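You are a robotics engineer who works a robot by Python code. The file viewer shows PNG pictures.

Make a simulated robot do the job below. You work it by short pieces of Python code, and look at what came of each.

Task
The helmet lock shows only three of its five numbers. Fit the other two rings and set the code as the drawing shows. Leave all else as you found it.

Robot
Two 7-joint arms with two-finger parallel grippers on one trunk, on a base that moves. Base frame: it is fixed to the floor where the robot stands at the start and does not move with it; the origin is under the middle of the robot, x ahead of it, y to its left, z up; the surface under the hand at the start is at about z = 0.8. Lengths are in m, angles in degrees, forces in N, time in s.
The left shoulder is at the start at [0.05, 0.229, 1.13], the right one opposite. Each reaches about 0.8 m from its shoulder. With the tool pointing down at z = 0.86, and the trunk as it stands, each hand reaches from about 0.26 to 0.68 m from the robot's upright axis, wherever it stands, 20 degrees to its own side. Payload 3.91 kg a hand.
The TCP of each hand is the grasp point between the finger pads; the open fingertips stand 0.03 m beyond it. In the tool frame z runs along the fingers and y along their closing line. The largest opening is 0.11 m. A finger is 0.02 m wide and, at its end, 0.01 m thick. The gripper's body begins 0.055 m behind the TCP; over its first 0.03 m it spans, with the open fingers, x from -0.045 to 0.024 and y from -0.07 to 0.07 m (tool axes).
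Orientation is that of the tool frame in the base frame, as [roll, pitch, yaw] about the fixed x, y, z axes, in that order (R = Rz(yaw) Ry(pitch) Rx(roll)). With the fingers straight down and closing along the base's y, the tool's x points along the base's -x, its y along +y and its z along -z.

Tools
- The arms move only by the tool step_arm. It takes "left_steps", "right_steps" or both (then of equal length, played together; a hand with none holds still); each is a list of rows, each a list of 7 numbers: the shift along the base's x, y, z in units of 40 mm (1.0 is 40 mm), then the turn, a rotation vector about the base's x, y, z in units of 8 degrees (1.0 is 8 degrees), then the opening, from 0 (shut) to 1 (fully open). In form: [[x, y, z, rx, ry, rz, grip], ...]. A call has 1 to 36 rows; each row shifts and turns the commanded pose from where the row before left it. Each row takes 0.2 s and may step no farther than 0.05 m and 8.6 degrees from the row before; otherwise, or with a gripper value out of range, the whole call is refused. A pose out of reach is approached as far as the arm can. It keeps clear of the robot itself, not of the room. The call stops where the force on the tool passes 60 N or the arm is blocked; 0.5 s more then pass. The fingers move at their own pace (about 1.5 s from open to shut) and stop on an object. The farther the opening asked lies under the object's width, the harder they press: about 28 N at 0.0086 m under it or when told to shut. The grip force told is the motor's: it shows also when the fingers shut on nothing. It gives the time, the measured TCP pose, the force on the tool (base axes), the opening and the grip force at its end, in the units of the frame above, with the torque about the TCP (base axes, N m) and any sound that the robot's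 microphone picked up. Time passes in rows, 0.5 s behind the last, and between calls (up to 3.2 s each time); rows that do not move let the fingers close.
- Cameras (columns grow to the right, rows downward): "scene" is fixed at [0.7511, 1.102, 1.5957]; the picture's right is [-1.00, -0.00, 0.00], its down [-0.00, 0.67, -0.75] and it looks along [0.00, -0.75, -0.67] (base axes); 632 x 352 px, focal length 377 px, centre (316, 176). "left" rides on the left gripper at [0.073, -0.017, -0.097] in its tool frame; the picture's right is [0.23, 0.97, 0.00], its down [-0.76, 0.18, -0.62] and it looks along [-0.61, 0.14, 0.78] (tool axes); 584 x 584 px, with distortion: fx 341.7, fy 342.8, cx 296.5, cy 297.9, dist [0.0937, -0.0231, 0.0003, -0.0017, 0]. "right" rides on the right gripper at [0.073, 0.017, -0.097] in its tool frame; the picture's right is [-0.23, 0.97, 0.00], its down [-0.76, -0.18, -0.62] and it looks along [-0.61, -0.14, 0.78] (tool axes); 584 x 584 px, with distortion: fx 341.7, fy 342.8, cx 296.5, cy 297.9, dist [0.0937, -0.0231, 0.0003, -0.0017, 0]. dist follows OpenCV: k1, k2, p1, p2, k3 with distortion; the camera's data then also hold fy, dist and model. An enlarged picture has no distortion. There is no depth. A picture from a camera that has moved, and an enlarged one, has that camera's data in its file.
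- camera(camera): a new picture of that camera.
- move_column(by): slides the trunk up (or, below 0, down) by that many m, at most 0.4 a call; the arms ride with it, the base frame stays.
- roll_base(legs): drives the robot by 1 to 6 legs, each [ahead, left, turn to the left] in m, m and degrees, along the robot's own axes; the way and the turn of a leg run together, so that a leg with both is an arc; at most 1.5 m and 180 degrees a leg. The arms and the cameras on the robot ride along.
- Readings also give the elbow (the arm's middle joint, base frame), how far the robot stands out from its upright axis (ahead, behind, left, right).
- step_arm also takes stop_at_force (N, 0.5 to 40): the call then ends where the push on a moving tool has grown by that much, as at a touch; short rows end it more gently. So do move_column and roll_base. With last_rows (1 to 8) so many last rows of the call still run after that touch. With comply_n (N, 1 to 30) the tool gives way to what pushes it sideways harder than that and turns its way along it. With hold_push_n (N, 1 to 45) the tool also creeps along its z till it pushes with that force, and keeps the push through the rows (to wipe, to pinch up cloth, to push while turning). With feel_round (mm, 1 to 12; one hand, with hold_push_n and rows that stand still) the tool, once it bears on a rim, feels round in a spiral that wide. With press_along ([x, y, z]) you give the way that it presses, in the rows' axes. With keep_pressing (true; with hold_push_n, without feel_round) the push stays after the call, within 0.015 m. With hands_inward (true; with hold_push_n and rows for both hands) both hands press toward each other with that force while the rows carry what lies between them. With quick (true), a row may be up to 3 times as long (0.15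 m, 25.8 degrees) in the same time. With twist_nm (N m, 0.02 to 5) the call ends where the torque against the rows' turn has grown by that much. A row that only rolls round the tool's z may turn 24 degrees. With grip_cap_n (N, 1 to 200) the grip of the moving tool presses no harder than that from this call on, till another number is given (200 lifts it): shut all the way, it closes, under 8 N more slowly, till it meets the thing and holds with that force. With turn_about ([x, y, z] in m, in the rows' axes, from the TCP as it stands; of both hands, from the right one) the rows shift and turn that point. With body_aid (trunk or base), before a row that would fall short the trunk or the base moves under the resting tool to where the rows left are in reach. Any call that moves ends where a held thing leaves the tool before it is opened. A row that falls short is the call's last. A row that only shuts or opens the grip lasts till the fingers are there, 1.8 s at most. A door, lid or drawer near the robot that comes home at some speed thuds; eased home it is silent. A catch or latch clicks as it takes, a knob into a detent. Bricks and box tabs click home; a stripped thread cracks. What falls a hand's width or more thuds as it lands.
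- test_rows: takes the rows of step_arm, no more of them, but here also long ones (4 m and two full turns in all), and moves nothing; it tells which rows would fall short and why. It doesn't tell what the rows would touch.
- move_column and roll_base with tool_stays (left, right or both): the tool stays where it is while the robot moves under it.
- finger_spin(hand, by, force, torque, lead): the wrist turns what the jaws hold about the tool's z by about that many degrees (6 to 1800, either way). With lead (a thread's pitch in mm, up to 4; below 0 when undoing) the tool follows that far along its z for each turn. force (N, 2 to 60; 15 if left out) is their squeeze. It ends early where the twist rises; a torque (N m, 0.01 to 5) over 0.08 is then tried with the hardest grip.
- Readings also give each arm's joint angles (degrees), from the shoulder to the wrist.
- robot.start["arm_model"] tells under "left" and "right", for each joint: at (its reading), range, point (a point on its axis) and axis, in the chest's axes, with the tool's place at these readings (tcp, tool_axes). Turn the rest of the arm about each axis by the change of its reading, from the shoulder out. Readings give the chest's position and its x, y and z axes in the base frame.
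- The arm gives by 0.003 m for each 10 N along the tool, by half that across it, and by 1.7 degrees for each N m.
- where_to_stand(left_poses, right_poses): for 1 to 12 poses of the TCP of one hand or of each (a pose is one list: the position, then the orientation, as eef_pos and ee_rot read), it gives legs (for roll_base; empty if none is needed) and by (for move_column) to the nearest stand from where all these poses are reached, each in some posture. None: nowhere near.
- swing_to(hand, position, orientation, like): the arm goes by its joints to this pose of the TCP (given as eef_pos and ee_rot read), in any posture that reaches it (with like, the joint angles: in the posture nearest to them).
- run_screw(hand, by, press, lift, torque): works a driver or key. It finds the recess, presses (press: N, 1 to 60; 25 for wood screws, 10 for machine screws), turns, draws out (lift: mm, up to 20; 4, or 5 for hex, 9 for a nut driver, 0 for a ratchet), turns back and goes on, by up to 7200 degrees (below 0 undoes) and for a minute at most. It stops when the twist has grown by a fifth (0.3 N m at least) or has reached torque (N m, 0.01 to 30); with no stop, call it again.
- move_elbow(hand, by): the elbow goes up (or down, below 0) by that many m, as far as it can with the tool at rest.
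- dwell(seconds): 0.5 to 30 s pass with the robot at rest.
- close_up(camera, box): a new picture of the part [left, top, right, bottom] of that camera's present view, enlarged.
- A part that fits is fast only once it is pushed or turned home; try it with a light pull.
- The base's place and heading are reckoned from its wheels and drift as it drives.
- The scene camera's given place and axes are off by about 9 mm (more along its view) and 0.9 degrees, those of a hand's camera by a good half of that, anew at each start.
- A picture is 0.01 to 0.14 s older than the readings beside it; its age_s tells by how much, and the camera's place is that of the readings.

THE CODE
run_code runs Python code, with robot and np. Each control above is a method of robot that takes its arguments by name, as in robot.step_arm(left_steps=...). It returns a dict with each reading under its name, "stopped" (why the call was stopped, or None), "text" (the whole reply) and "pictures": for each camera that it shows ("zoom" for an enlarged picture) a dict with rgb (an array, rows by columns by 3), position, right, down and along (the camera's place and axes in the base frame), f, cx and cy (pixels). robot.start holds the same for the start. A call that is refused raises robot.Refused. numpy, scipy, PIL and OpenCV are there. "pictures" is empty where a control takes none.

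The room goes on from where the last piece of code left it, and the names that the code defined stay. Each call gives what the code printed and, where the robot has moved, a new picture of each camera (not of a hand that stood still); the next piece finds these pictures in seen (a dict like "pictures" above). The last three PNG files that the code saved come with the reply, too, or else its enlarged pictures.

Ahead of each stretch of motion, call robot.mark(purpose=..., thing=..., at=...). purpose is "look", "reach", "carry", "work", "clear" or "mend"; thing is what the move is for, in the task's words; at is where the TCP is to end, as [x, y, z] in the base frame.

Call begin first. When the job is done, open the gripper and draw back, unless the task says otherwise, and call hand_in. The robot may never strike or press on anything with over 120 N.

Request:
begin()

```text
The code runs in /workdir/runs/start0.
clock: 0.0
left_eef_pos: [0.4132, 0.2789, 1.0443]
left_ee_rot: [180.0, 0.0, 179.9]
left_force: [0.0, -0.1, -0.4]
left_moment: [-0.02, 0.0, 0.05]
left_opening: 0.11
left_gripper_force: 0.0
left_joint angles: [-31.3, 132.3, 33.7, 110.3, 122.1, -74.0, 39.2]
left_elbow: [0.176, 0.4518, 1.3082]
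right_eef_pos: [0.4032, -0.1032, 1.1305]
right_ee_rot: [180.0, 0.1, 179.9]
right_force: [0.0, 0.1, 0.5]
right_moment: [0.02, 0.01, -0.03]
right_opening: 0.1102
right_gripper_force: 0.1
right_joint angles: [109.2, 31.2, -78.6, 100.6, -69.0, 107.2, -105.6]
right_elbow: [0.3075, -0.371, 1.2253]
trunk travel left (down, up): [-0.35, 0.153]
robot x, y, heading: [0.002, 0.001, -0.0]
stands out: [0.461, 0.295, 0.526, 0.436]
chest position: [0.0012, 0.0003, 1.1286]
chest axes: [[1.0, 0.0, 0.0], [0.0, 1.0, 0.0], [0.0, 0.0, 1.0]]
at 0 s; pictures: scene, right, left
```

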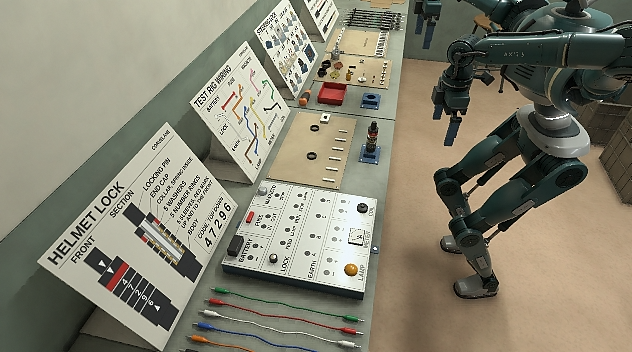

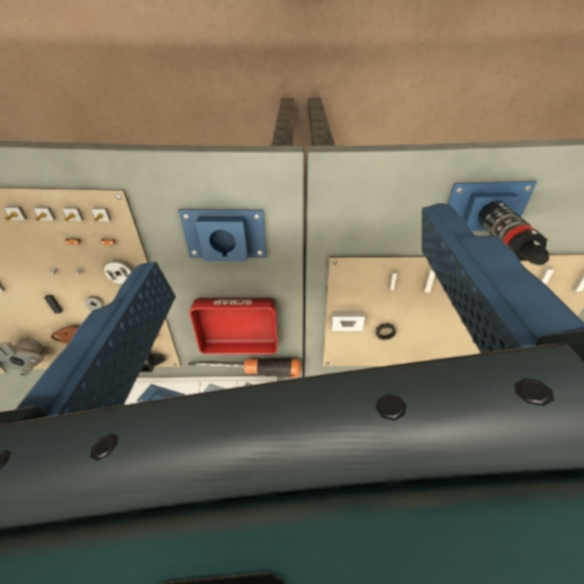

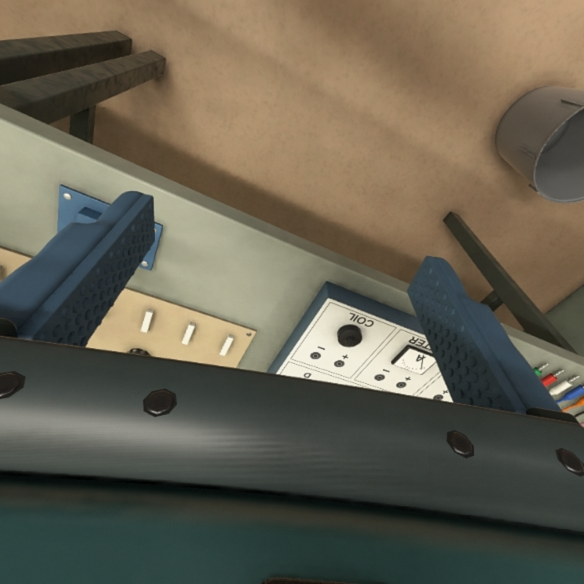

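```python
from PIL import Image
import cv2
def save(p, name):
    Image.fromarray(p['rgb']).save(name)
def cu(cam, box, name=None):
    r = robot.close_up(camera=cam, box=box)
    p = r['pictures']['zoom']
    if name: save(p, name)
    return p
print(robot.start.keys())
z1 = cu('scene',[30,110,250,352],'z1.png')
z2 = cu('scene',[260,90,400,200],'z2.png')
z3 = cu('right',[430,160,584,314],'z3.png')
for p in (z1,z2,z3):
    print({k:(v.shape if k=='rgb' else v) for k,v in p.items()})
print(robot.start['arm_model'])
```

```text
dict_keys(['stopped', 'text', 'clock', 'left_eef_pos', 'left_ee_rot', 'left_force', 'left_moment', 'left_opening', 'left_gripper_force', 'left_joint angles', 'left_elbow', 'right_eef_pos', 'right_ee_rot', 'right_force', 'right_moment', 'right_opening', 'right_gripper_force', 'right_joint angles', 'right_elbow', 'trunk travel left (down, up)', 'robot x, y, heading', 'stands out', 'chest position', 'chest axes', 'pictures', 'arm_model'])
{'position': array([0.7511, 1.102 , 1.5957]), 'right': array([-1.    , -0.0022,  0.    ]), 'down': array([-0.0015,  0.6665, -0.7455]), 'along': array([ 0.0017, -0.7455, -0.6665]), 'f': 548.6, 'cx': 459.6, 'cy': 96.0, 'age_s': 0.091, 'rgb': (352, 632, 3)}
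{'position': array([0.7511, 1.102 , 1.5957]), 'right': array([-1.    , -0.0022,  0.    ]), 'down': array([-0.0015,  0.6665, -0.7455]), 'along': array([ 0.0017, -0.7455, -0.6665]), 'f': 1207.0, 'cx': 271.2, 'cy': 275.2, 'age_s': 0.091, 'rgb': (352, 632, 3)}
{'position': array([ 0.3312, -0.0869,  1.2277]), 'right': array([0.23  , 0.9732, 0.0015]), 'down': array([ 0.7608, -0.1808,  0.6234]), 'along': array([ 0.6069, -0.1422, -0.782 ]), 'f': 1330.0, 'cx': -496.5, 'cy': 522.3, 'age_s': 0.028, 'rgb': (584, 584, 3)}
{'left': {'at': [-31.28, 132.27, 33.74, 110.32, 122.11, -74.03, 39.17], 'range': [[-66.0, 170.0], [-23.0, 147.0], [-147.0, 147.0], [2.0, 144.0], [-164.0, 164.0], [-115.0, 115.0], [-172.0, 172.0]], 'point': [[0.05, 0.1646, 0.0], [0.05, 0.229, 0.0], [0.0825, 0.2978, 0.0535], [0.1768, 0.4509, 0.1766], [0.2613, 0.4039, 0.1604], [0.4133, 0.28, 0.1043], [0.4133, 0.28, 0.0493]], 'axis': [[0.0, -1.0, 0.0], [0.8546, 0.0, -0.5193], [-0.3493, -0.7399, -0.5749], [0.1552, 0.5594, -0.8143], [-0.7453, 0.6073, 0.2751], [-0.6317, -0.7752, 0.0], [-0.0001, 0.0, 1.0]], 'slides': [False, False, False, False, False, False, False], 'tcp': [0.4133, 0.28, -0.0857], 'tool_axes': [[-1.0, 0.0, -0.0001], [0.0, 1.0, 0.0], [0.0001, 0.0, -1.0]]}, 'right': {'at': [109.2, 31.19, -78.56, 100.65, -69.02, 107.18, -105.56], 'range': [[-66.0, 170.0], [-23.0, 147.0], [-147.0, 147.0], [2.0, 144.0], [-164.0, 164.0], [-115.0, 115.0], [-172.0, 172.0]], 'point': [[0.05, -0.1646, 0.0], [0.05, -0.229, 0.0], [0.1251, -0.2772, 0.0262], [0.3087, -0.3728, 0.0943], [0.3509, -0.2916, 0.1296], [0.4035, -0.1039, 0.19], [0.4035, -0.1039, 0.135]], 'axis': [[0.0, -1.0, 0.0], [0.3289, 0.0, -0.9444], [0.8079, -0.5179, 0.2814], [-0.4194, -0.1697, 0.8918], [0.2577, 0.9197, 0.2962], [-0.9629, 0.2698, 0.0], [0.0002, 0.0009, -1.0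]], 'slides': [False, False, False, False, False, False, False], 'tcp': [0.4035, -0.1038, 0.0], 'tool_axes': [[-1.0, 0.0016, -0.0002], [0.0016, 1.0, 0.0009], [0.0002, 0.0009, -1.0]]}}
at 0 s; pictures: z1.png, z2.png, z3.png
```

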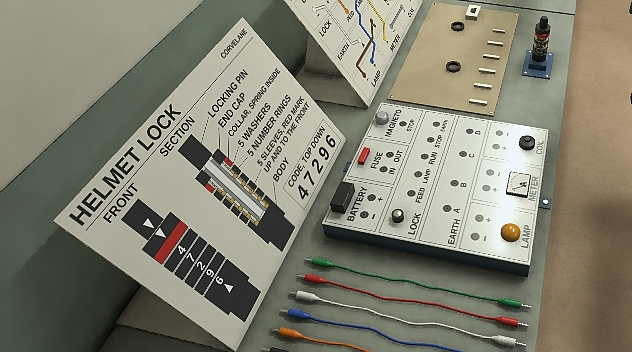

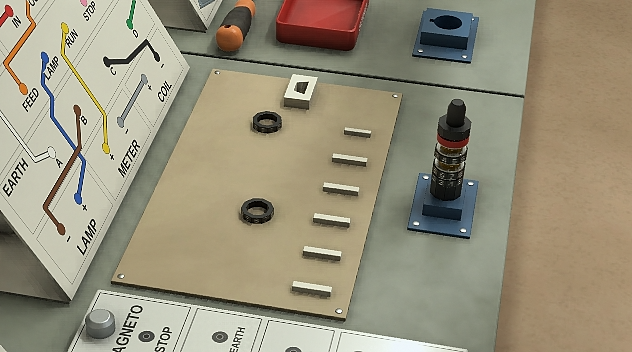

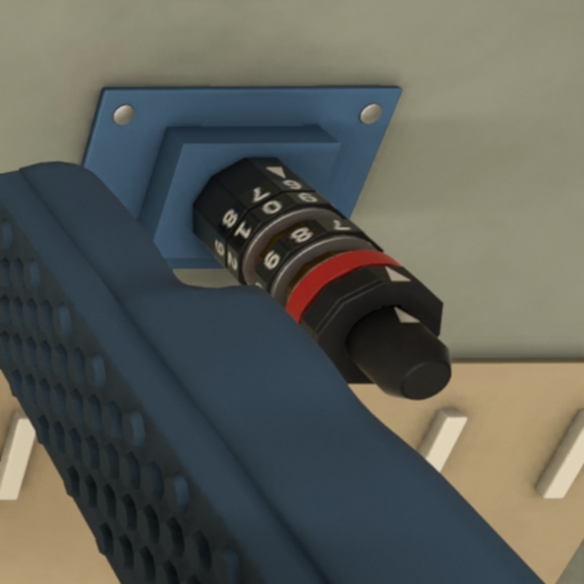

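```python
def up(p,name,s=2):
    im=Image.fromarray(p['rgb']); im=im.resize((im.width*s,im.height*s),Image.LANCZOS); im.save(name)
z1 = cu('scene',[105,175,215,290]); up(z1,'z1.png')
z2 = cu('scene',[135,130,245,260]); up(z2,'z2.png')
z3 = cu('scene',[345,112,400,172]); up(z3,'z3.png')
```

```text
at 0 s; pictures: z1.png, z2.png, z3.png
```

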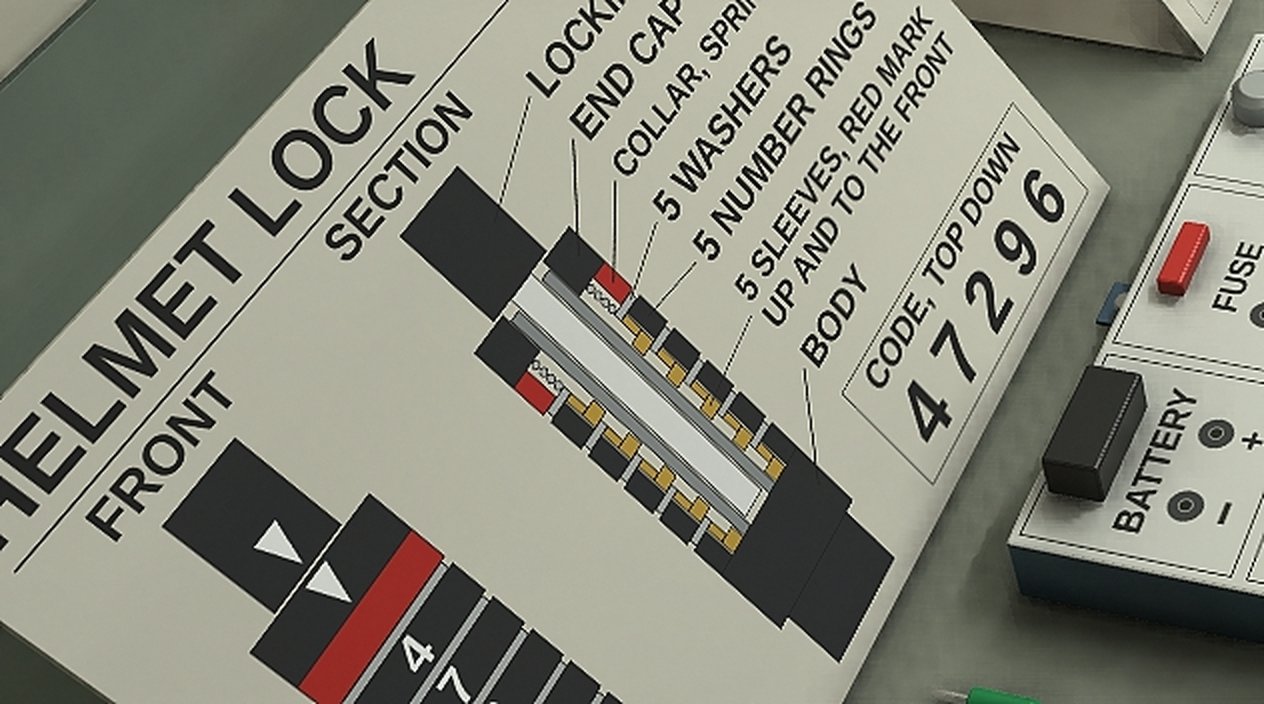

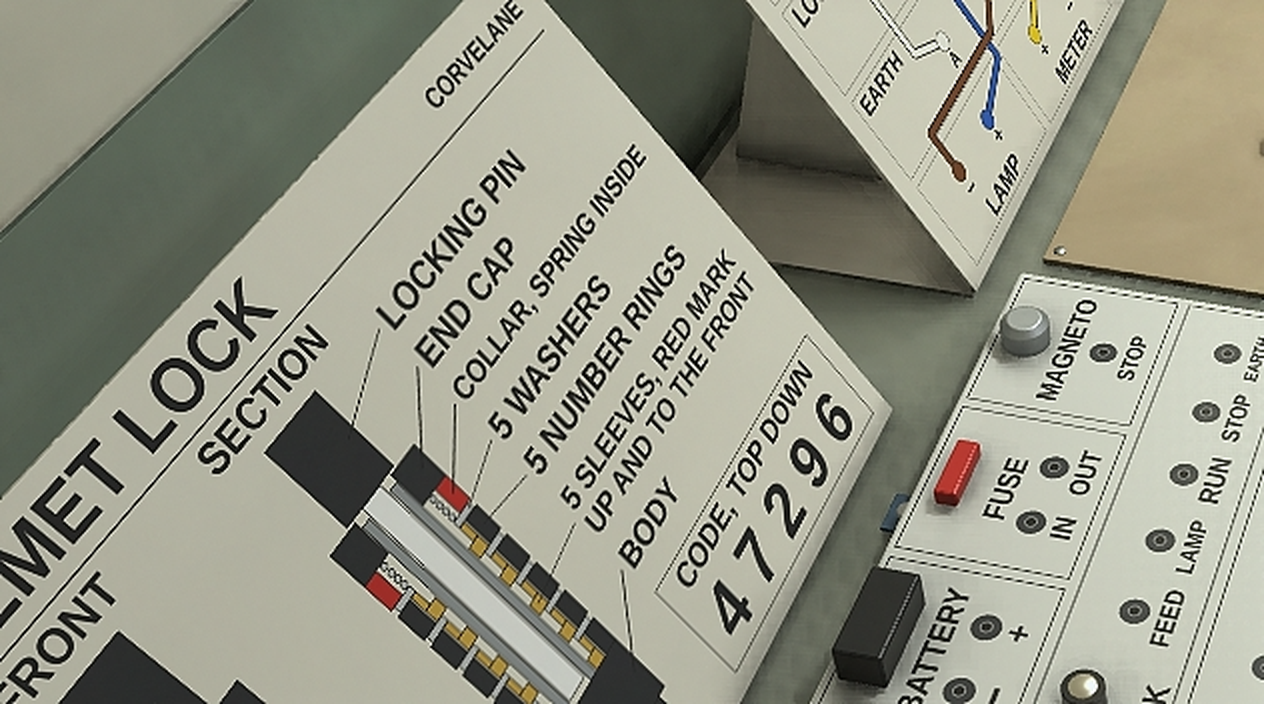

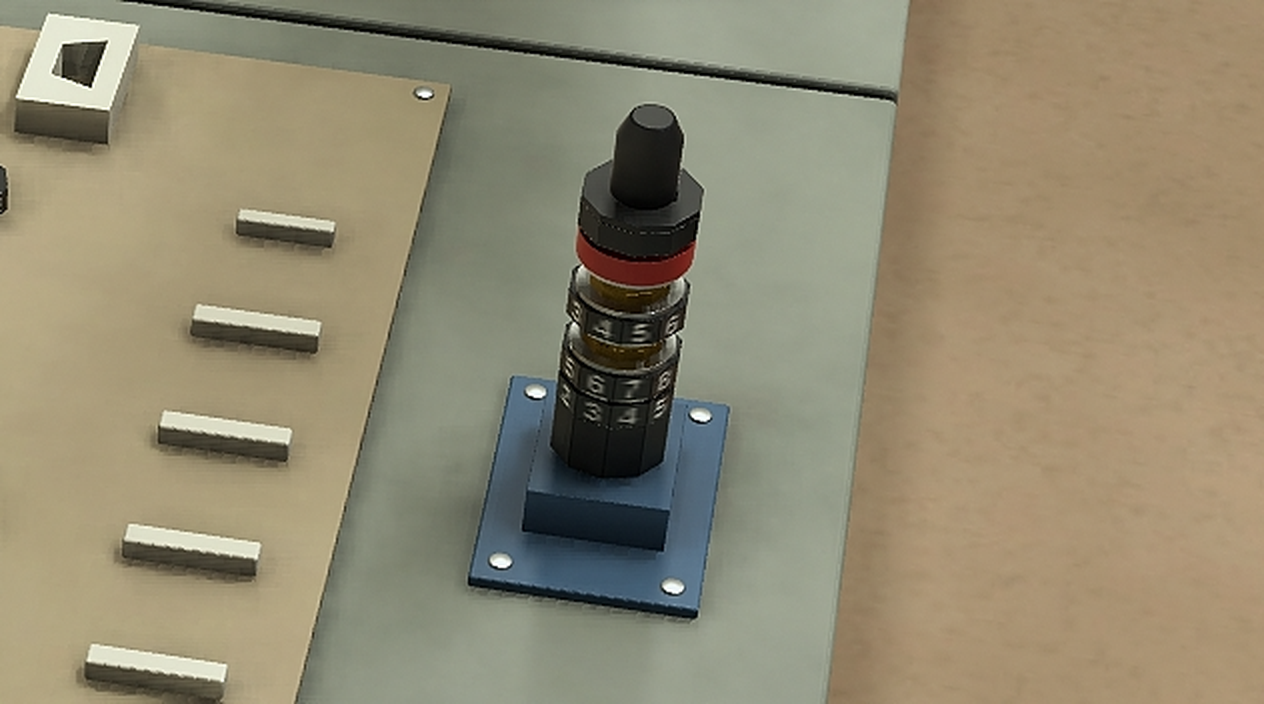

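```python
def mosaic(cam, box, scale=6):
    # build a large virtual picture from enlarged tiles
    W,H = (632,352) if cam=='scene' else (584,584)
    tw,th = W/scale, H/scale
    x0,y0,x1,y1 = box
    out = np.zeros((int((y1-y0)*scale),int((x1-x0)*scale),3),np.uint8)
    base = robot.camera(camera=cam)['pictures'][cam]
    f0,cx0,cy0 = base['f'],base['cx'],base['cy']
    ys = np.arange(y0,y1,th*0.9); xs=np.arange(x0,x1,tw*0.9)
    for y in ys:
        for x in xs:
            xx=min(x,W-tw); yy=min(y,H-th)
            p = cu(cam,[int(xx),int(yy),int(xx+tw),int(yy+th)])
            s = scale*f0/p['f']
            M = np.array([[s,0,(cx0-x0)*scale - s*p['cx']],[0,s,(cy0-y0)*scale - s*p['cy']]])
            w = cv2.warpAffine(p['rgb'],M,(out.shape[1],out.shape[0]),flags=cv2.INTER_CUBIC)
            m = cv2.warpAffine(np.pad(np.ones((p['rgb'].shape[0]-6,p['rgb'].shape[1]-6),np.uint8),3),M,(out.shape[1],out.shape[0]),flags=cv2.INTER_NEAREST)
            out[m>0]=w[m>0]
    return out
big = mosaic('scene',[30,115,245,352])
src = (np.array([[167,122],[237,205],[162,350],[37,261]],float)-[30,115])*6
dst = np.array([[1500,0],[1500,1100],[0,1100],[0,0]],float)
Hm = cv2.getPerspectiveTransform(src.astype(np.float32),dst.astype(np.float32))
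rect = cv2.warpPerspective(big,Hm,(1500,1100),flags=cv2.INTER_CUBIC)
Image.fromarray(rect).save('draw.png')
Image.fromarray(rect[250:1080,450:950]).resize((1000,1660),Image.LANCZOS).save('draw2.png')
```

```text
at 0 s; pictures: draw.png, draw2.png
```

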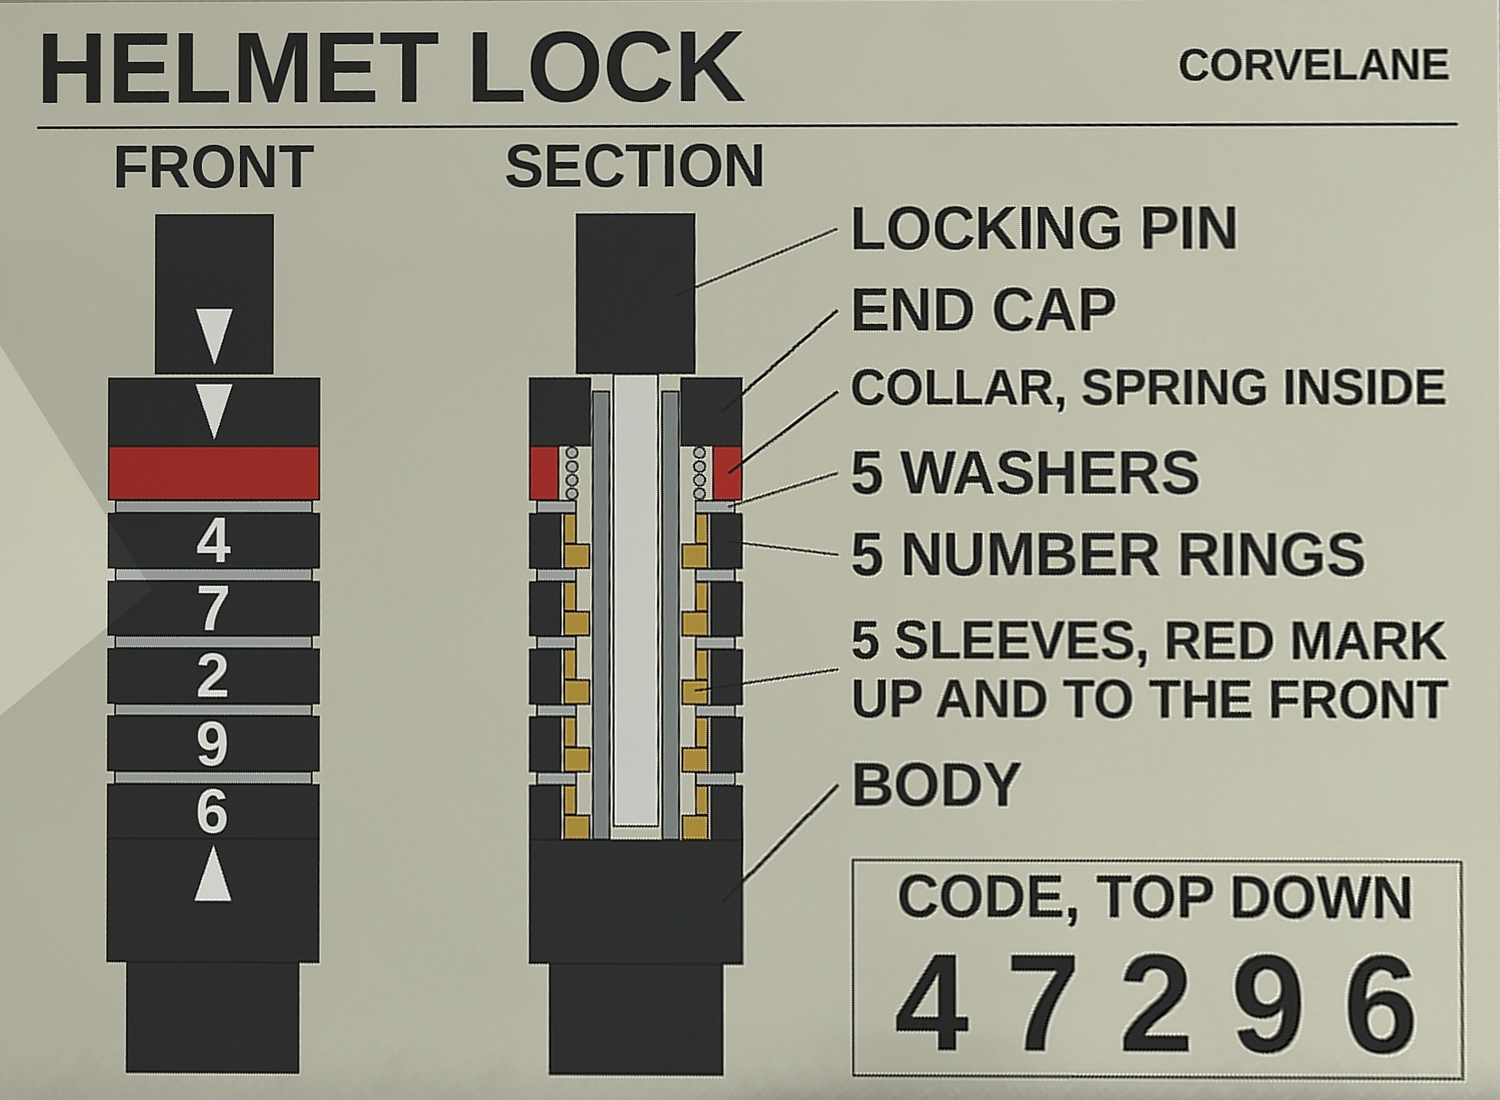

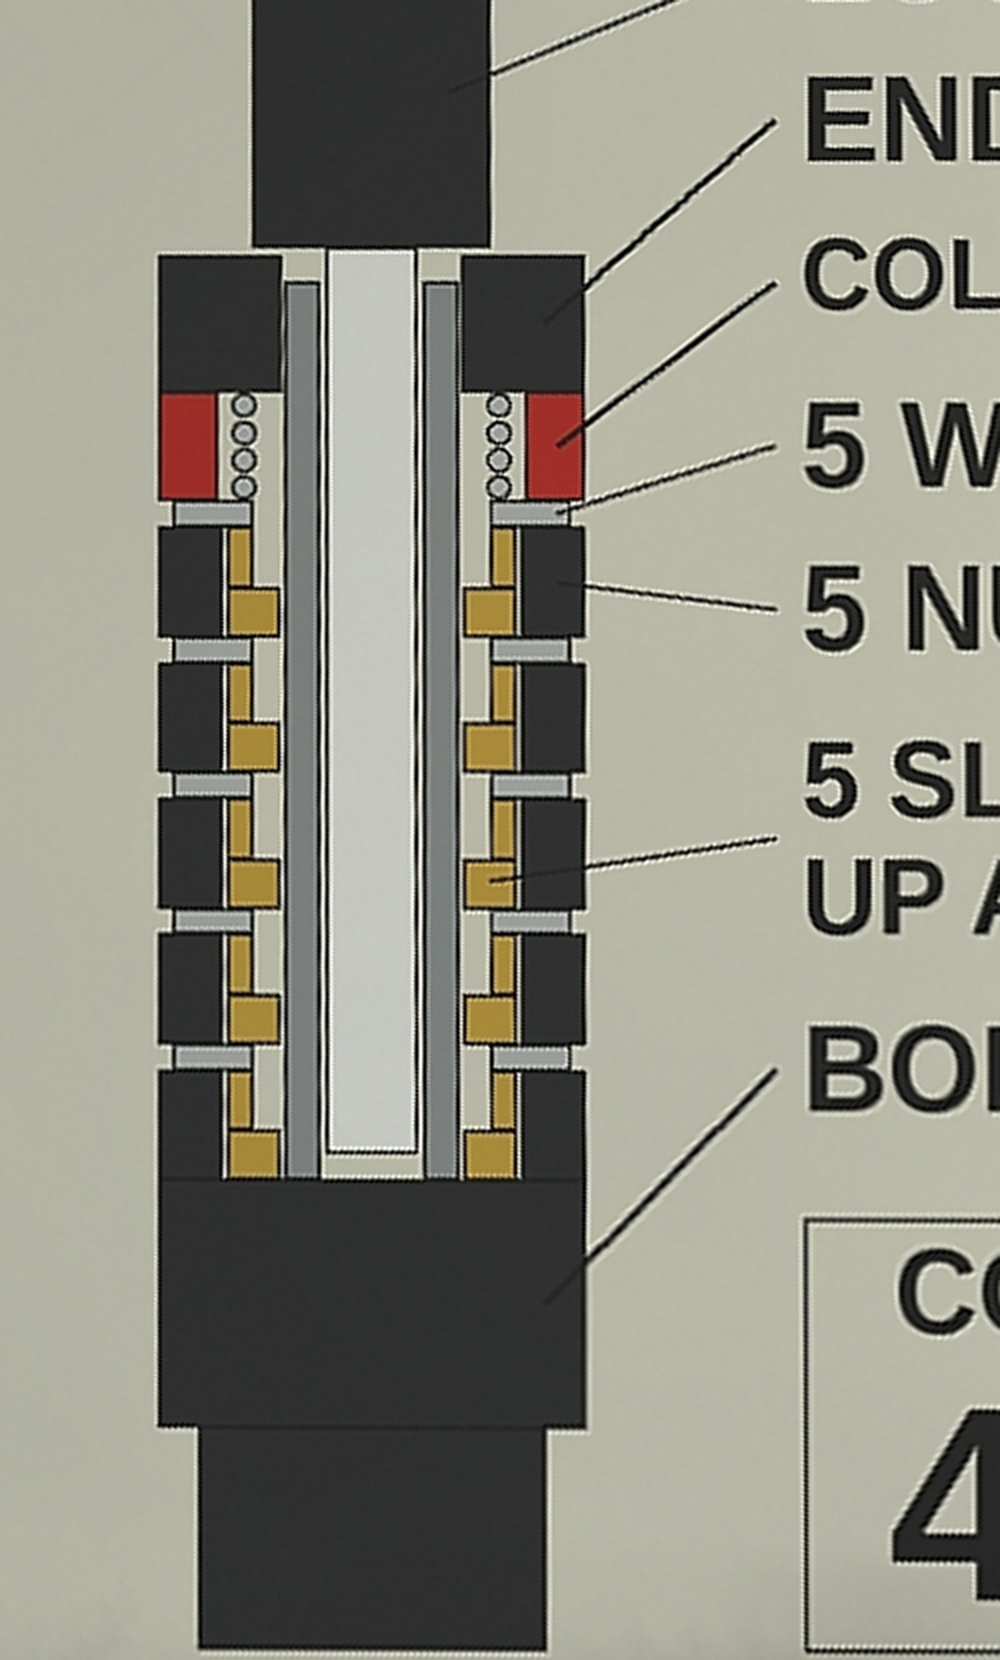

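```python
z1 = cu('scene',[285,105,355,160]); up(z1,'z1.png')
z2 = cu('scene',[270,140,355,195]); up(z2,'z2.png')
z3 = cu('right',[315,250,460,380]); up(z3,'z3.png')
for p in (z1,z2,z3):
    print({k:(v.shape if k=='rgb' else v) for k,v in p.items()})
for c in ('left','right','scene'):
    print(c,{k:(v.shape if k=='rgb' else v) for k,v in robot.start['pictures'][c].items()})
```

```text
{'position': array([0.7511, 1.102 , 1.5957]), 'right': array([-1.    , -0.0022,  0.    ]), 'down': array([-0.0015,  0.6665, -0.7455]), 'along': array([ 0.0017, -0.7455, -0.6665]), 'f': 2413.9, 'cx': 290.4, 'cy': 454.4, 'age_s': 0.091, 'rgb': (352, 632, 3)}
{'position': array([0.7511, 1.102 , 1.5957]), 'right': array([-1.    , -0.0022,  0.    ]), 'down': array([-0.0015,  0.6665, -0.7455]), 'along': array([ 0.0017, -0.7455, -0.6665]), 'f': 2413.9, 'cx': 338.4, 'cy': 230.4, 'age_s': 0.091, 'rgb': (352, 632, 3)}
{'position': array([ 0.3312, -0.0869,  1.2277]), 'right': array([0.23  , 0.9732, 0.0015]), 'down': array([ 0.7608, -0.1808,  0.6234]), 'along': array([ 0.6069, -0.1422, -0.782 ]), 'f': 1402.2, 'cx': -75.6, 'cy': 222.6, 'age_s': 0.028, 'rgb': (584, 584, 3)}
left {'position': array([0.3411, 0.2625, 1.1422]), 'right': array([-2.252e-01,  9.744e-01,  4.000e-04]), 'down': array([0.7621, 0.1759, 0.6231]), 'along': array([ 0.6071,  0.1407, -0.7821]), 'f': 341.7, 'cx': 296.5, 'cy': 297.9, 'fy': 342.8, 'dist': array([ 0.0937, -0.0231,  0.0003, -0.0017,  0.    ]), 'model': 'radial', 'age_s': 0.052, 'rgb': (584, 584, 3)}
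right {'position': array([ 0.3312, -0.0869,  1.2277]), 'right': array([0.23  , 0.9732, 0.0015]), 'down': array([ 0.7608, -0.1808,  0.6234]), 'along': array([ 0.6069, -0.1422, -0.782 ]), 'f': 341.7, 'cx': 296.5, 'cy': 297.9, 'fy': 342.8, 'dist': array([ 0.0937, -0.0231,  0.0003, -0.0017,  0.    ]), 'model': 'radial', 'age_s': 0.028, 'rgb': (584, 584, 3)}
scene {'position': array([0.7511, 1.102 , 1.5957]), 'right': array([-1.    , -0.0022,  0.    ]), 'down': array([-0.0015,  0.6665, -0.7455]), 'along': array([ 0.0017, -0.7455, -0.6665]), 'f': 377.2, 'cx': 316.0, 'cy': 176.0, 'age_s': 0.091, 'rgb': (352, 632, 3)}
at 0 s; pictures: z1.png, z2.png, z3.png
```

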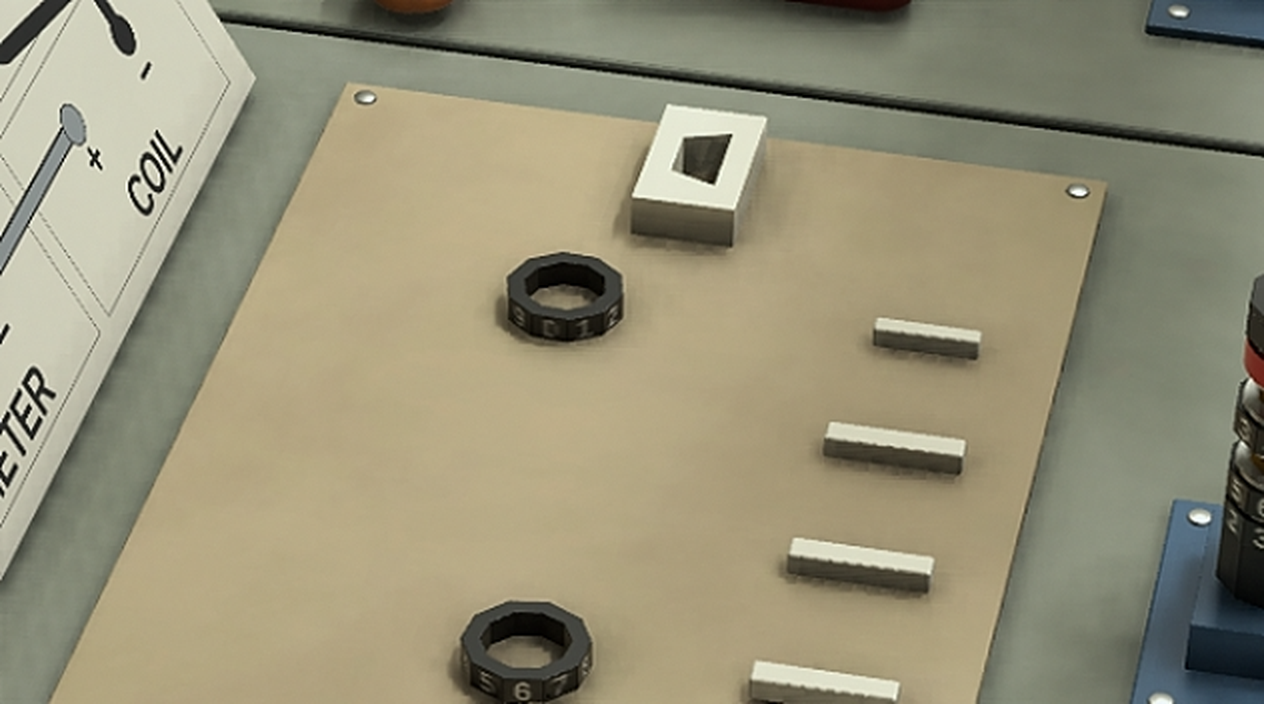

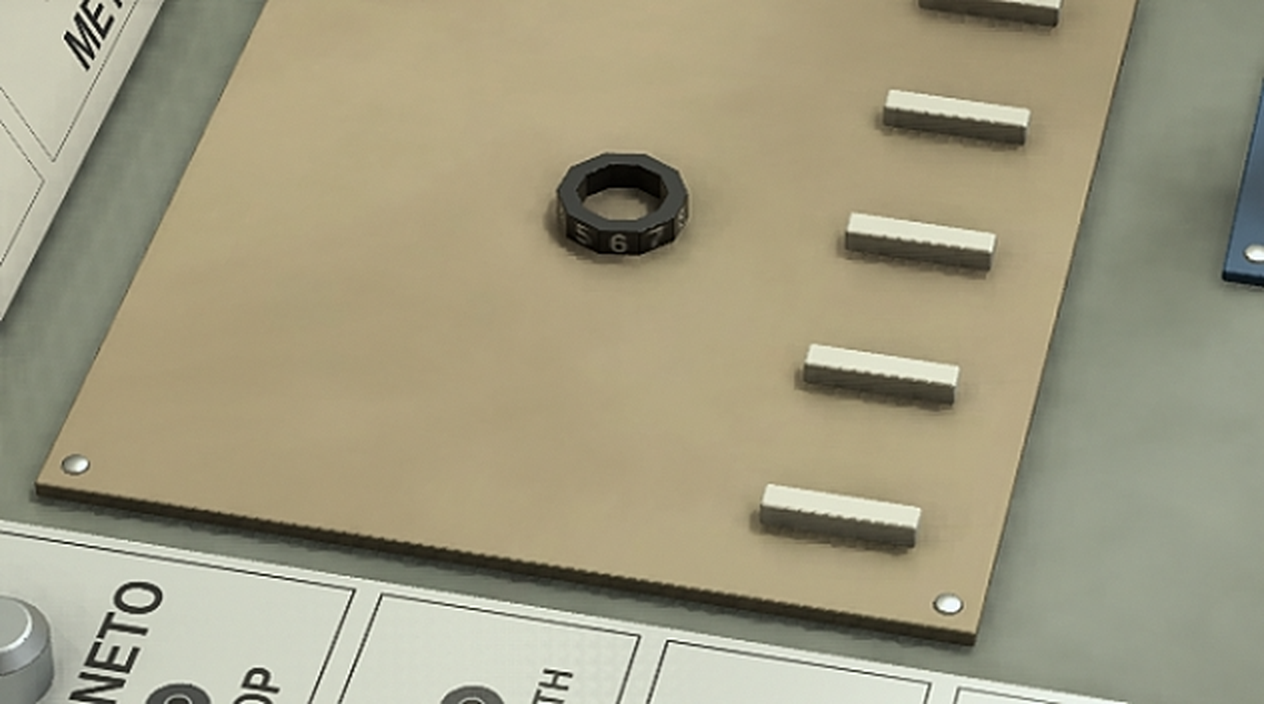

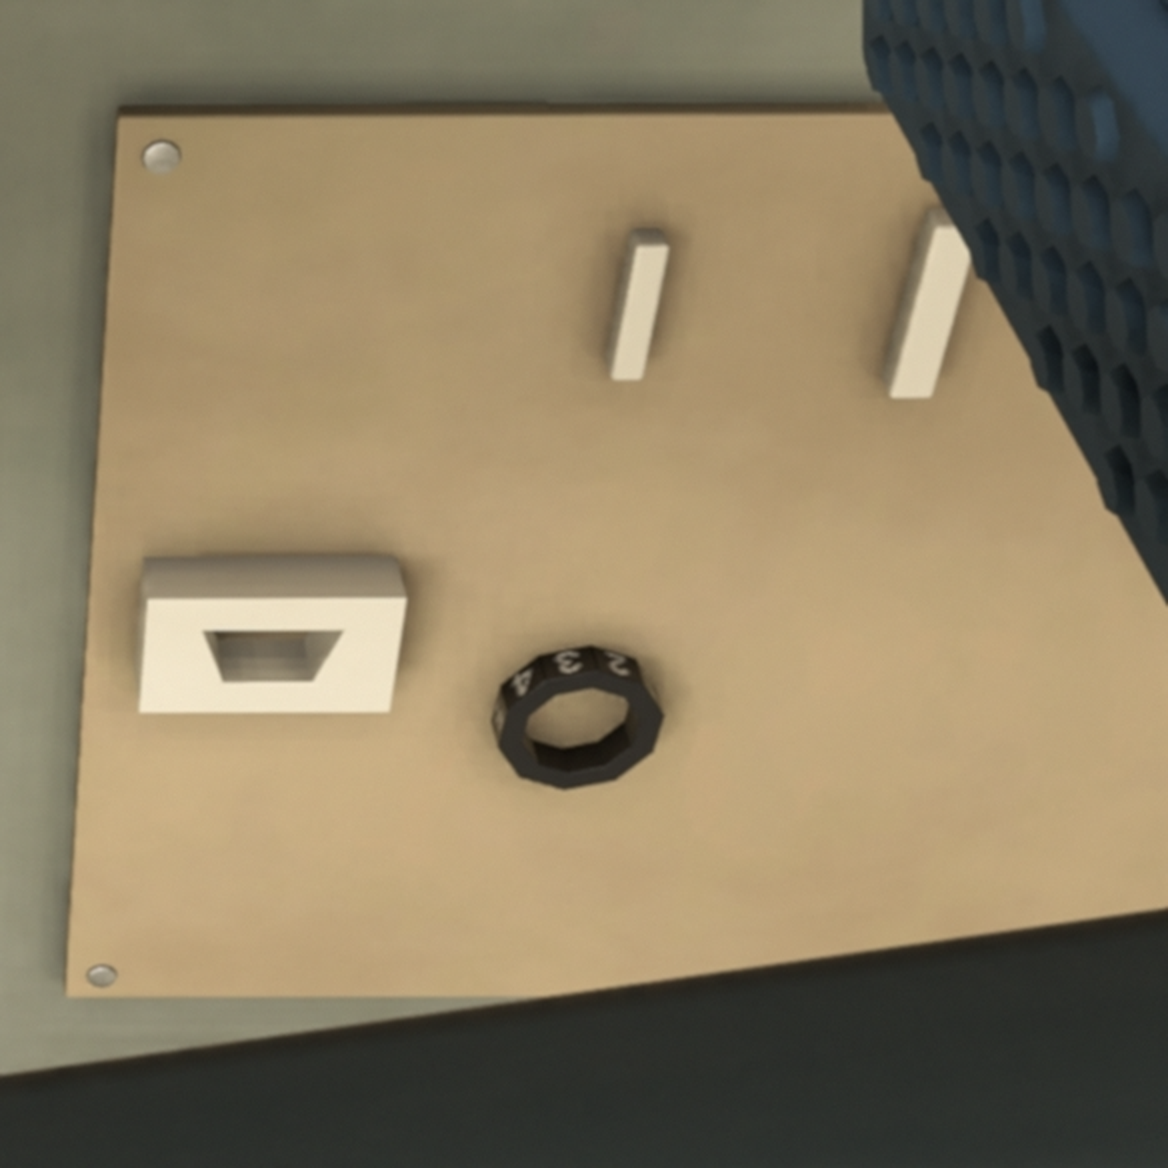

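```python
from scipy.spatial.transform import Rotation as Rot
np.set_printoptions(precision=4,suppress=True,linewidth=150)
def ray(p,u,v,s=1):
    u=(u+0.5)/s-0.5; v=(v+0.5)/s-0.5
    if 'dist' in p:
        K=np.array([[p['f'],0,p['cx']],[0,p['fy'],p['cy']],[0,0,1]])
        x,y=cv2.undistortPoints(np.array([[[u,v]]],float),K,p['dist'])[0,0]
    else:
        x=(u-p['cx'])/p['f']; y=(v-p['cy'])/p['f']
    d=p['right']*x+p['down']*y+p['along']
    return np.array(p['position']),d/np.linalg.norm(d)
def tri(rs):
    A=np.zeros((3,3));b=np.zeros(3)
    for o,d in rs:
        M=np.eye(3)-np.outer(d,d);A+=M;b+=M@o
    X=np.linalg.solve(A,b)
    return X,[round(float(np.linalg.norm(np.cross(X-o,d))),4) for o,d in rs]
def onz(r,z):
    o,d=r; return o+d*(z-o[2])/d[2]
def proj(p,X,s=1):
    X=np.atleast_2d(X)-p['position']
    x=X@p['right']/(X@p['along']); y=X@p['down']/(X@p['along'])
    if 'dist' in p:
        k1,k2,p1,p2,k3=p['dist']; r2=x*x+y*y; k=1+k1*r2+k2*r2*r2
        xd=x*k+2*p1*x*y+p2*(r2+2*x*x); yd=y*k+p1*(r2+2*y*y)+2*p2*x*y
        uv=np.stack([xd*p['f']+p['cx'],yd*p['fy']+p['cy']],1)
    else:
        uv=np.stack([x*p['f']+p['cx'],y*p['f']+p['cy']],1)
    return (uv+0.5)*s-0.5
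S1,S2,R1=z1,z2,z3
for n,a,b in [('screwN',(1078,190),(161,156)),('screwF',(365,97),(101,975)),('blkFR',(667,105),(140,712)),('blkNR',(767,117),(147,598)),('blkNL',(736,210),(406,598)),('blkFL',(632,198),(390,712)),('ringA',(565,282),(580,730)),('bar1N',(980,337),(652,245)),('bar1F',(876,324),(626,379))]:
    print(n,*tri([ray(S1,*a,2),ray(R1,*b,2)]))
S3=cu('scene',[345,112,400,172]); R2=cu('right',[430,160,584,314])
for n,a,b in [('pintop',(652,116),(426,380)),('sNR',(700,414),(123,114)),('sNL',(673,586),(371,113))]:
    print(n,*tri([ray(S3,*a,2),ray(R2,*b,1)]))
L1=cu('left',[45,170,265,390]); up(L1,'z1.png')
R3=cu('right',[470,185,570,285]); up(R3,'z2.png')
```

```text
screwN [ 0.6072 -0.095   0.808 ] [0.0012, 0.0012]
screwF [ 0.8185 -0.1434  0.809 ] [0.0009, 0.0009]
blkFR [ 0.728  -0.1203  0.821 ] [0.0009, 0.0009]
blkNR [ 0.6984 -0.1139  0.8208] [0.0011, 0.0011]
blkNL [ 0.709  -0.0648  0.8213] [0.0006, 0.0006]
blkFL [ 0.7389 -0.0712  0.8212] [0.0005, 0.0005]
ringA [ 0.7577 -0.0341  0.8171] [0.001, 0.001]
bar1N [ 0.6415 -0.0124  0.814 ] [0.0006, 0.0006]
bar1F [ 0.6706 -0.0187  0.8141] [0.0004, 0.0004]
pintop [0.5702 0.1052 0.9327] [0.0005, 0.0005]
sNR [0.5395 0.0716 0.8069] [0.0005, 0.0005]
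sNL [0.5571 0.1501 0.8071] [0.0001, 0.0001]
at 0 s; pictures: z1.png, z2.png
```

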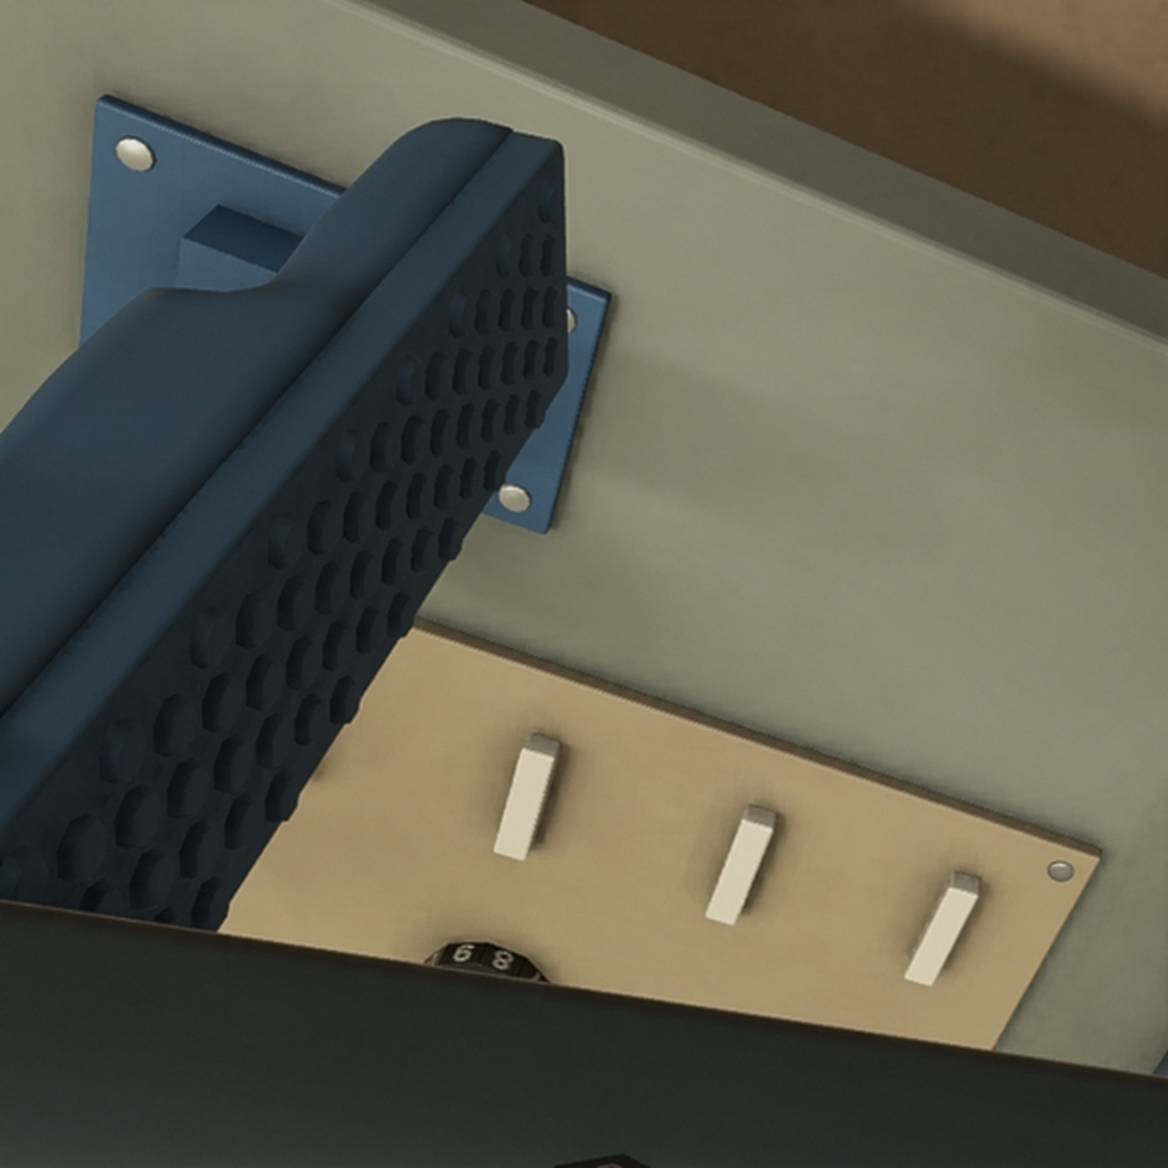

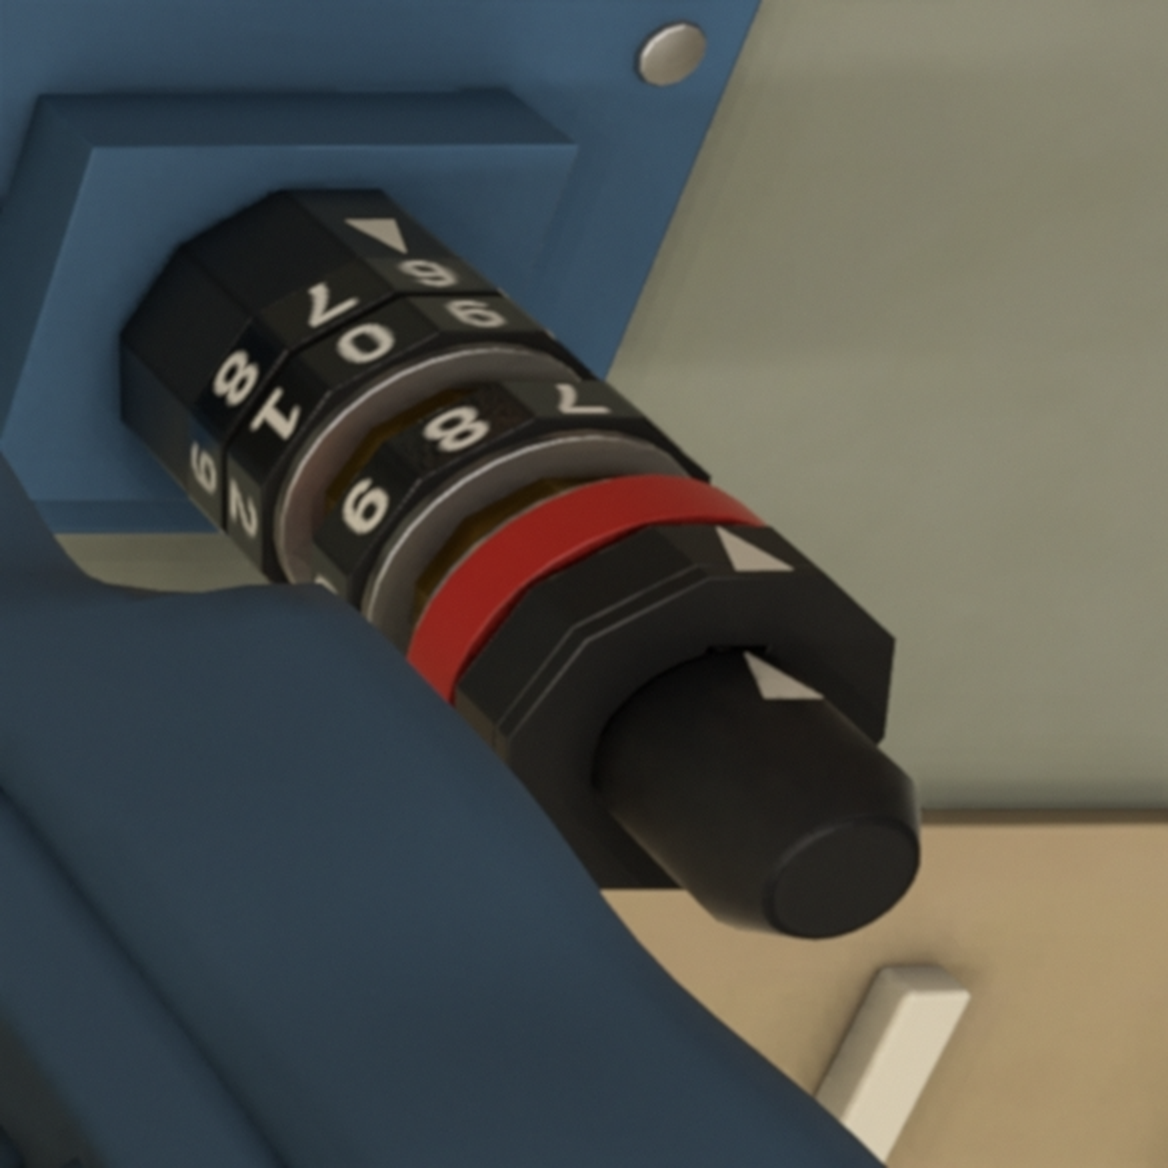

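```python
th=np.radians(-12.8)
U=np.array([np.cos(th),np.sin(th),0]);V=np.array([-np.sin(th),np.cos(th),0])
LK=np.array([0.5702,0.1052,0])
def uv(X): return np.array([(X-LK)@U,(X-LK)@V,X[2]])
rB=onz(ray(S2,623,185,2),0.816); print('ringB',rB,uv(rB))
rA=onz(ray(S1,565,282,2),0.816); print('ringA',rA,uv(rA))
for n,(p,a) in enumerate([(S1,(928,328)),(S1,(895,437)),(S2,(958,105)),(S2,(922,229)),(S2,(883,362)),(S2,(842,503))]):
    X=onz(ray(p,*a,2),0.8145); print('bar',n+1,X,uv(X))
sc=robot.start['pictures']['scene']; rc=robot.start['pictures']['right']; lc=robot.start['pictures']['left']
for a in [(305,146),(100,147),(560,146)]:
    print('edge',uv(onz(ray(rc,*a),0.802)))
print('legfoot',uv(onz(ray(rc,287,99),0.0)),uv(onz(ray(rc,315,99),0.0)),uv(onz(ray(lc,450,214),0.0)),uv(onz(ray(lc,160,60),0.0)))
print('bucket',uv(onz(ray(lc,520,140),0.0)))
yaw=180-12.8
r=robot.where_to_stand(left_poses=[[0.57,0.105,0.94,180,0,yaw],[0.57,0.105,1.05,180,0,yaw]],
  right_poses=[[0.57,0.105,0.89,180,0,yaw],[0.57,0.105,0.97,180,0,yaw],[rA[0],rA[1],0.838,180,0,yaw],[rB[0],rB[1],0.838,180,0,yaw],[rB[0],rB[1],0.93,180,0,yaw]])
print(r['text'])
cu('scene',[400,130,600,320],'z1.png')
```

```text
ringB [0.7674 0.1226 0.816 ] [0.1884 0.0606 0.816 ]
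ringA [ 0.7583 -0.0369  0.816 ] [ 0.2149 -0.0969  0.816 ]
bar 1 [ 0.6564 -0.0167  0.8145] [ 0.111  -0.0998  0.8145]
bar 2 [0.668  0.0348 0.8145] [ 0.111  -0.0469  0.8145]
bar 3 [0.6791 0.0866 0.8145] [0.1104 0.006  0.8145]
bar 4 [0.6905 0.1386 0.8145] [0.1099 0.0593 0.8145]
bar 5 [0.7021 0.1911 0.8145] [0.1096 0.1129 0.8145]
bar 6 [0.7135 0.2432 0.8145] [0.1091 0.1663 0.8145]
edge [-0.0763 -0.2306  0.802 ]
edge [-0.0734 -0.465   0.802 ]
edge [-0.068   0.0587  0.802 ]
legfoot [ 0.0059 -0.2688  0.    ] [ 0.0066 -0.1825  0.    ] [-0.013   0.8222  0.    ] [-0.0099 -0.1805  0.    ]
bucket [-0.2829  0.8443  0.    ]
legs: [[0.3, 0.3, 0.0]]
by: 0.1
at 0 s; pictures: scene, z1.png
```

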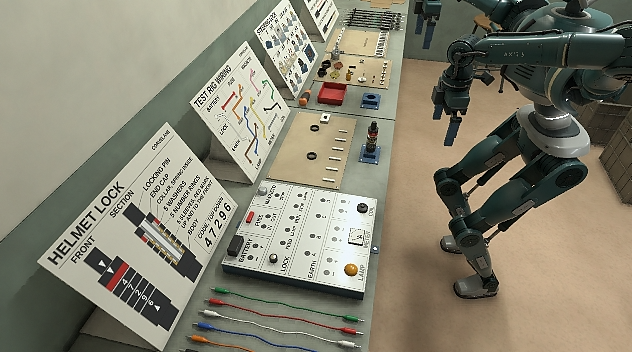

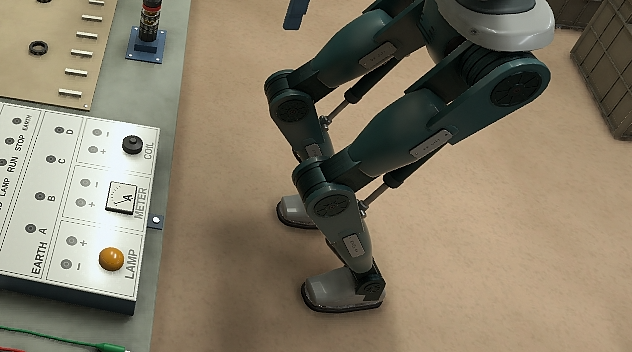

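```python
from scipy.optimize import least_squares
AM=robot.start['arm_model']
def fk(hand,q):
    m=AM[hand]; T=np.eye(4); pts=[]
    for i in range(7):
        ax=np.array(m['axis'][i]); ax=ax/np.linalg.norm(ax); p=np.array(m['point'][i])
        pts.append((T@np.r_[p,1])[:3])
        R=Rot.from_rotvec(ax*np.radians(q[i]-m['at'][i])).as_matrix()
        A=np.eye(4);A[:3,:3]=R;A[:3,3]=p-R@p; T=T@A
    tcp=(T@np.r_[m['tcp'],1])[:3]; Rt=T[:3,:3]@np.array(m['tool_axes']).T
    return tcp,Rt,pts
def ik(hand,p,R,q0):
    lo,hi=np.array(AM[hand]['range']).T
    def res(q):
        t,Rt,_=fk(hand,q)
        return np.r_[(t-p)*1000,Rot.from_matrix(Rt@R.T).as_rotvec()*200,(q-q0)*0.002]
    s=least_squares(res,np.clip(q0,lo+1,hi-1),bounds=(lo+0.5,hi-0.5))
    return s.x,np.abs(s.fun[:6]).max()
def Rdown(yaw): return Rot.from_euler('xyz',[180,0,180+yaw],degrees=True).as_matrix()
L0=np.array([0.35,0.09,-1.1286])
for hand,name,d,yw in [('left','lock',(0,0,0.89),0),('left','lockhi',(0,0,0.97),0),('left','lock+90',(0,0,0.93),90),('left','lock-90',(0,0,0.93),-90),('left','A',(0.215,-0.097,0.838),0),('left','Ahi',(0.215,-0.097,0.93),0),('left','B',(0.188,0.06,0.838),-131),('left','B',(0.188,0.06,0.838),121),('left','bar1',(0.11,-0.1,0.84),0),('right','pin',(0,0,0.942),0),('right','pinhi',(0,0,1.04),0),('right','pin',(0,0,0.942),30)]:
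    q,e=ik(hand,L0+np.array(d),Rdown(yw),np.array(AM[hand]['at']))
    print(hand,name,np.round(q),round(e,2),'elbow',fk(hand,q)[2][3])
```

```text
left lock [-65. 146.  55. 126.  95. -57.  85.] 18.46 elbow [0.2983 0.3864 0.1005]
left lockhi [-65. 146.  71. 123. 105. -74.  84.] 3.83 elbow [0.2975 0.3843 0.1054]
left lock+90 [-65. 146.  63. 123. 102. -66. 171.] 10.44 elbow [0.298  0.3852 0.1028]
left lock-90 [-65. 146.  63. 124. 100. -66.  -6.] 10.02 elbow [0.298  0.3852 0.1029]
left A [-65. 146.  49. 105. 102. -36.  62.] 110.19 elbow [0.2983 0.3874 0.0988]
left Ahi [-65. 146.  60. 101. 106. -47.  61.] 92.22 elbow [0.2981 0.3856 0.102 ]
left B [-65. 146.  41.  98. 108. -43. -81.] 35.8 elbow [0.2981 0.3891 0.0965]
left B [-65. 146.  41.  98. 108. -43. 171.] 35.8 elbow [0.2981 0.3891 0.0965]
left bar1 [-65. 146.  51. 115.  97. -39.  74.] 94.71 elbow [0.2983 0.3872 0.0991]
right pin [ 93.   0. -92.  96. -87.  88. -84.] 0.0 elbow [ 0.3597 -0.2103  0.0147]
right pinhi [104.   0. -85.  93. -76.  94. -86.] 0.0 elbow [ 0.3508 -0.2095  0.0751]
right pin [  93.    0.  -92.   96.  -88.   88. -114.] 0.0 elbow [ 0.3598 -0.2104  0.0131]
at 0 s; pictures: none, as the robot has not moved
```

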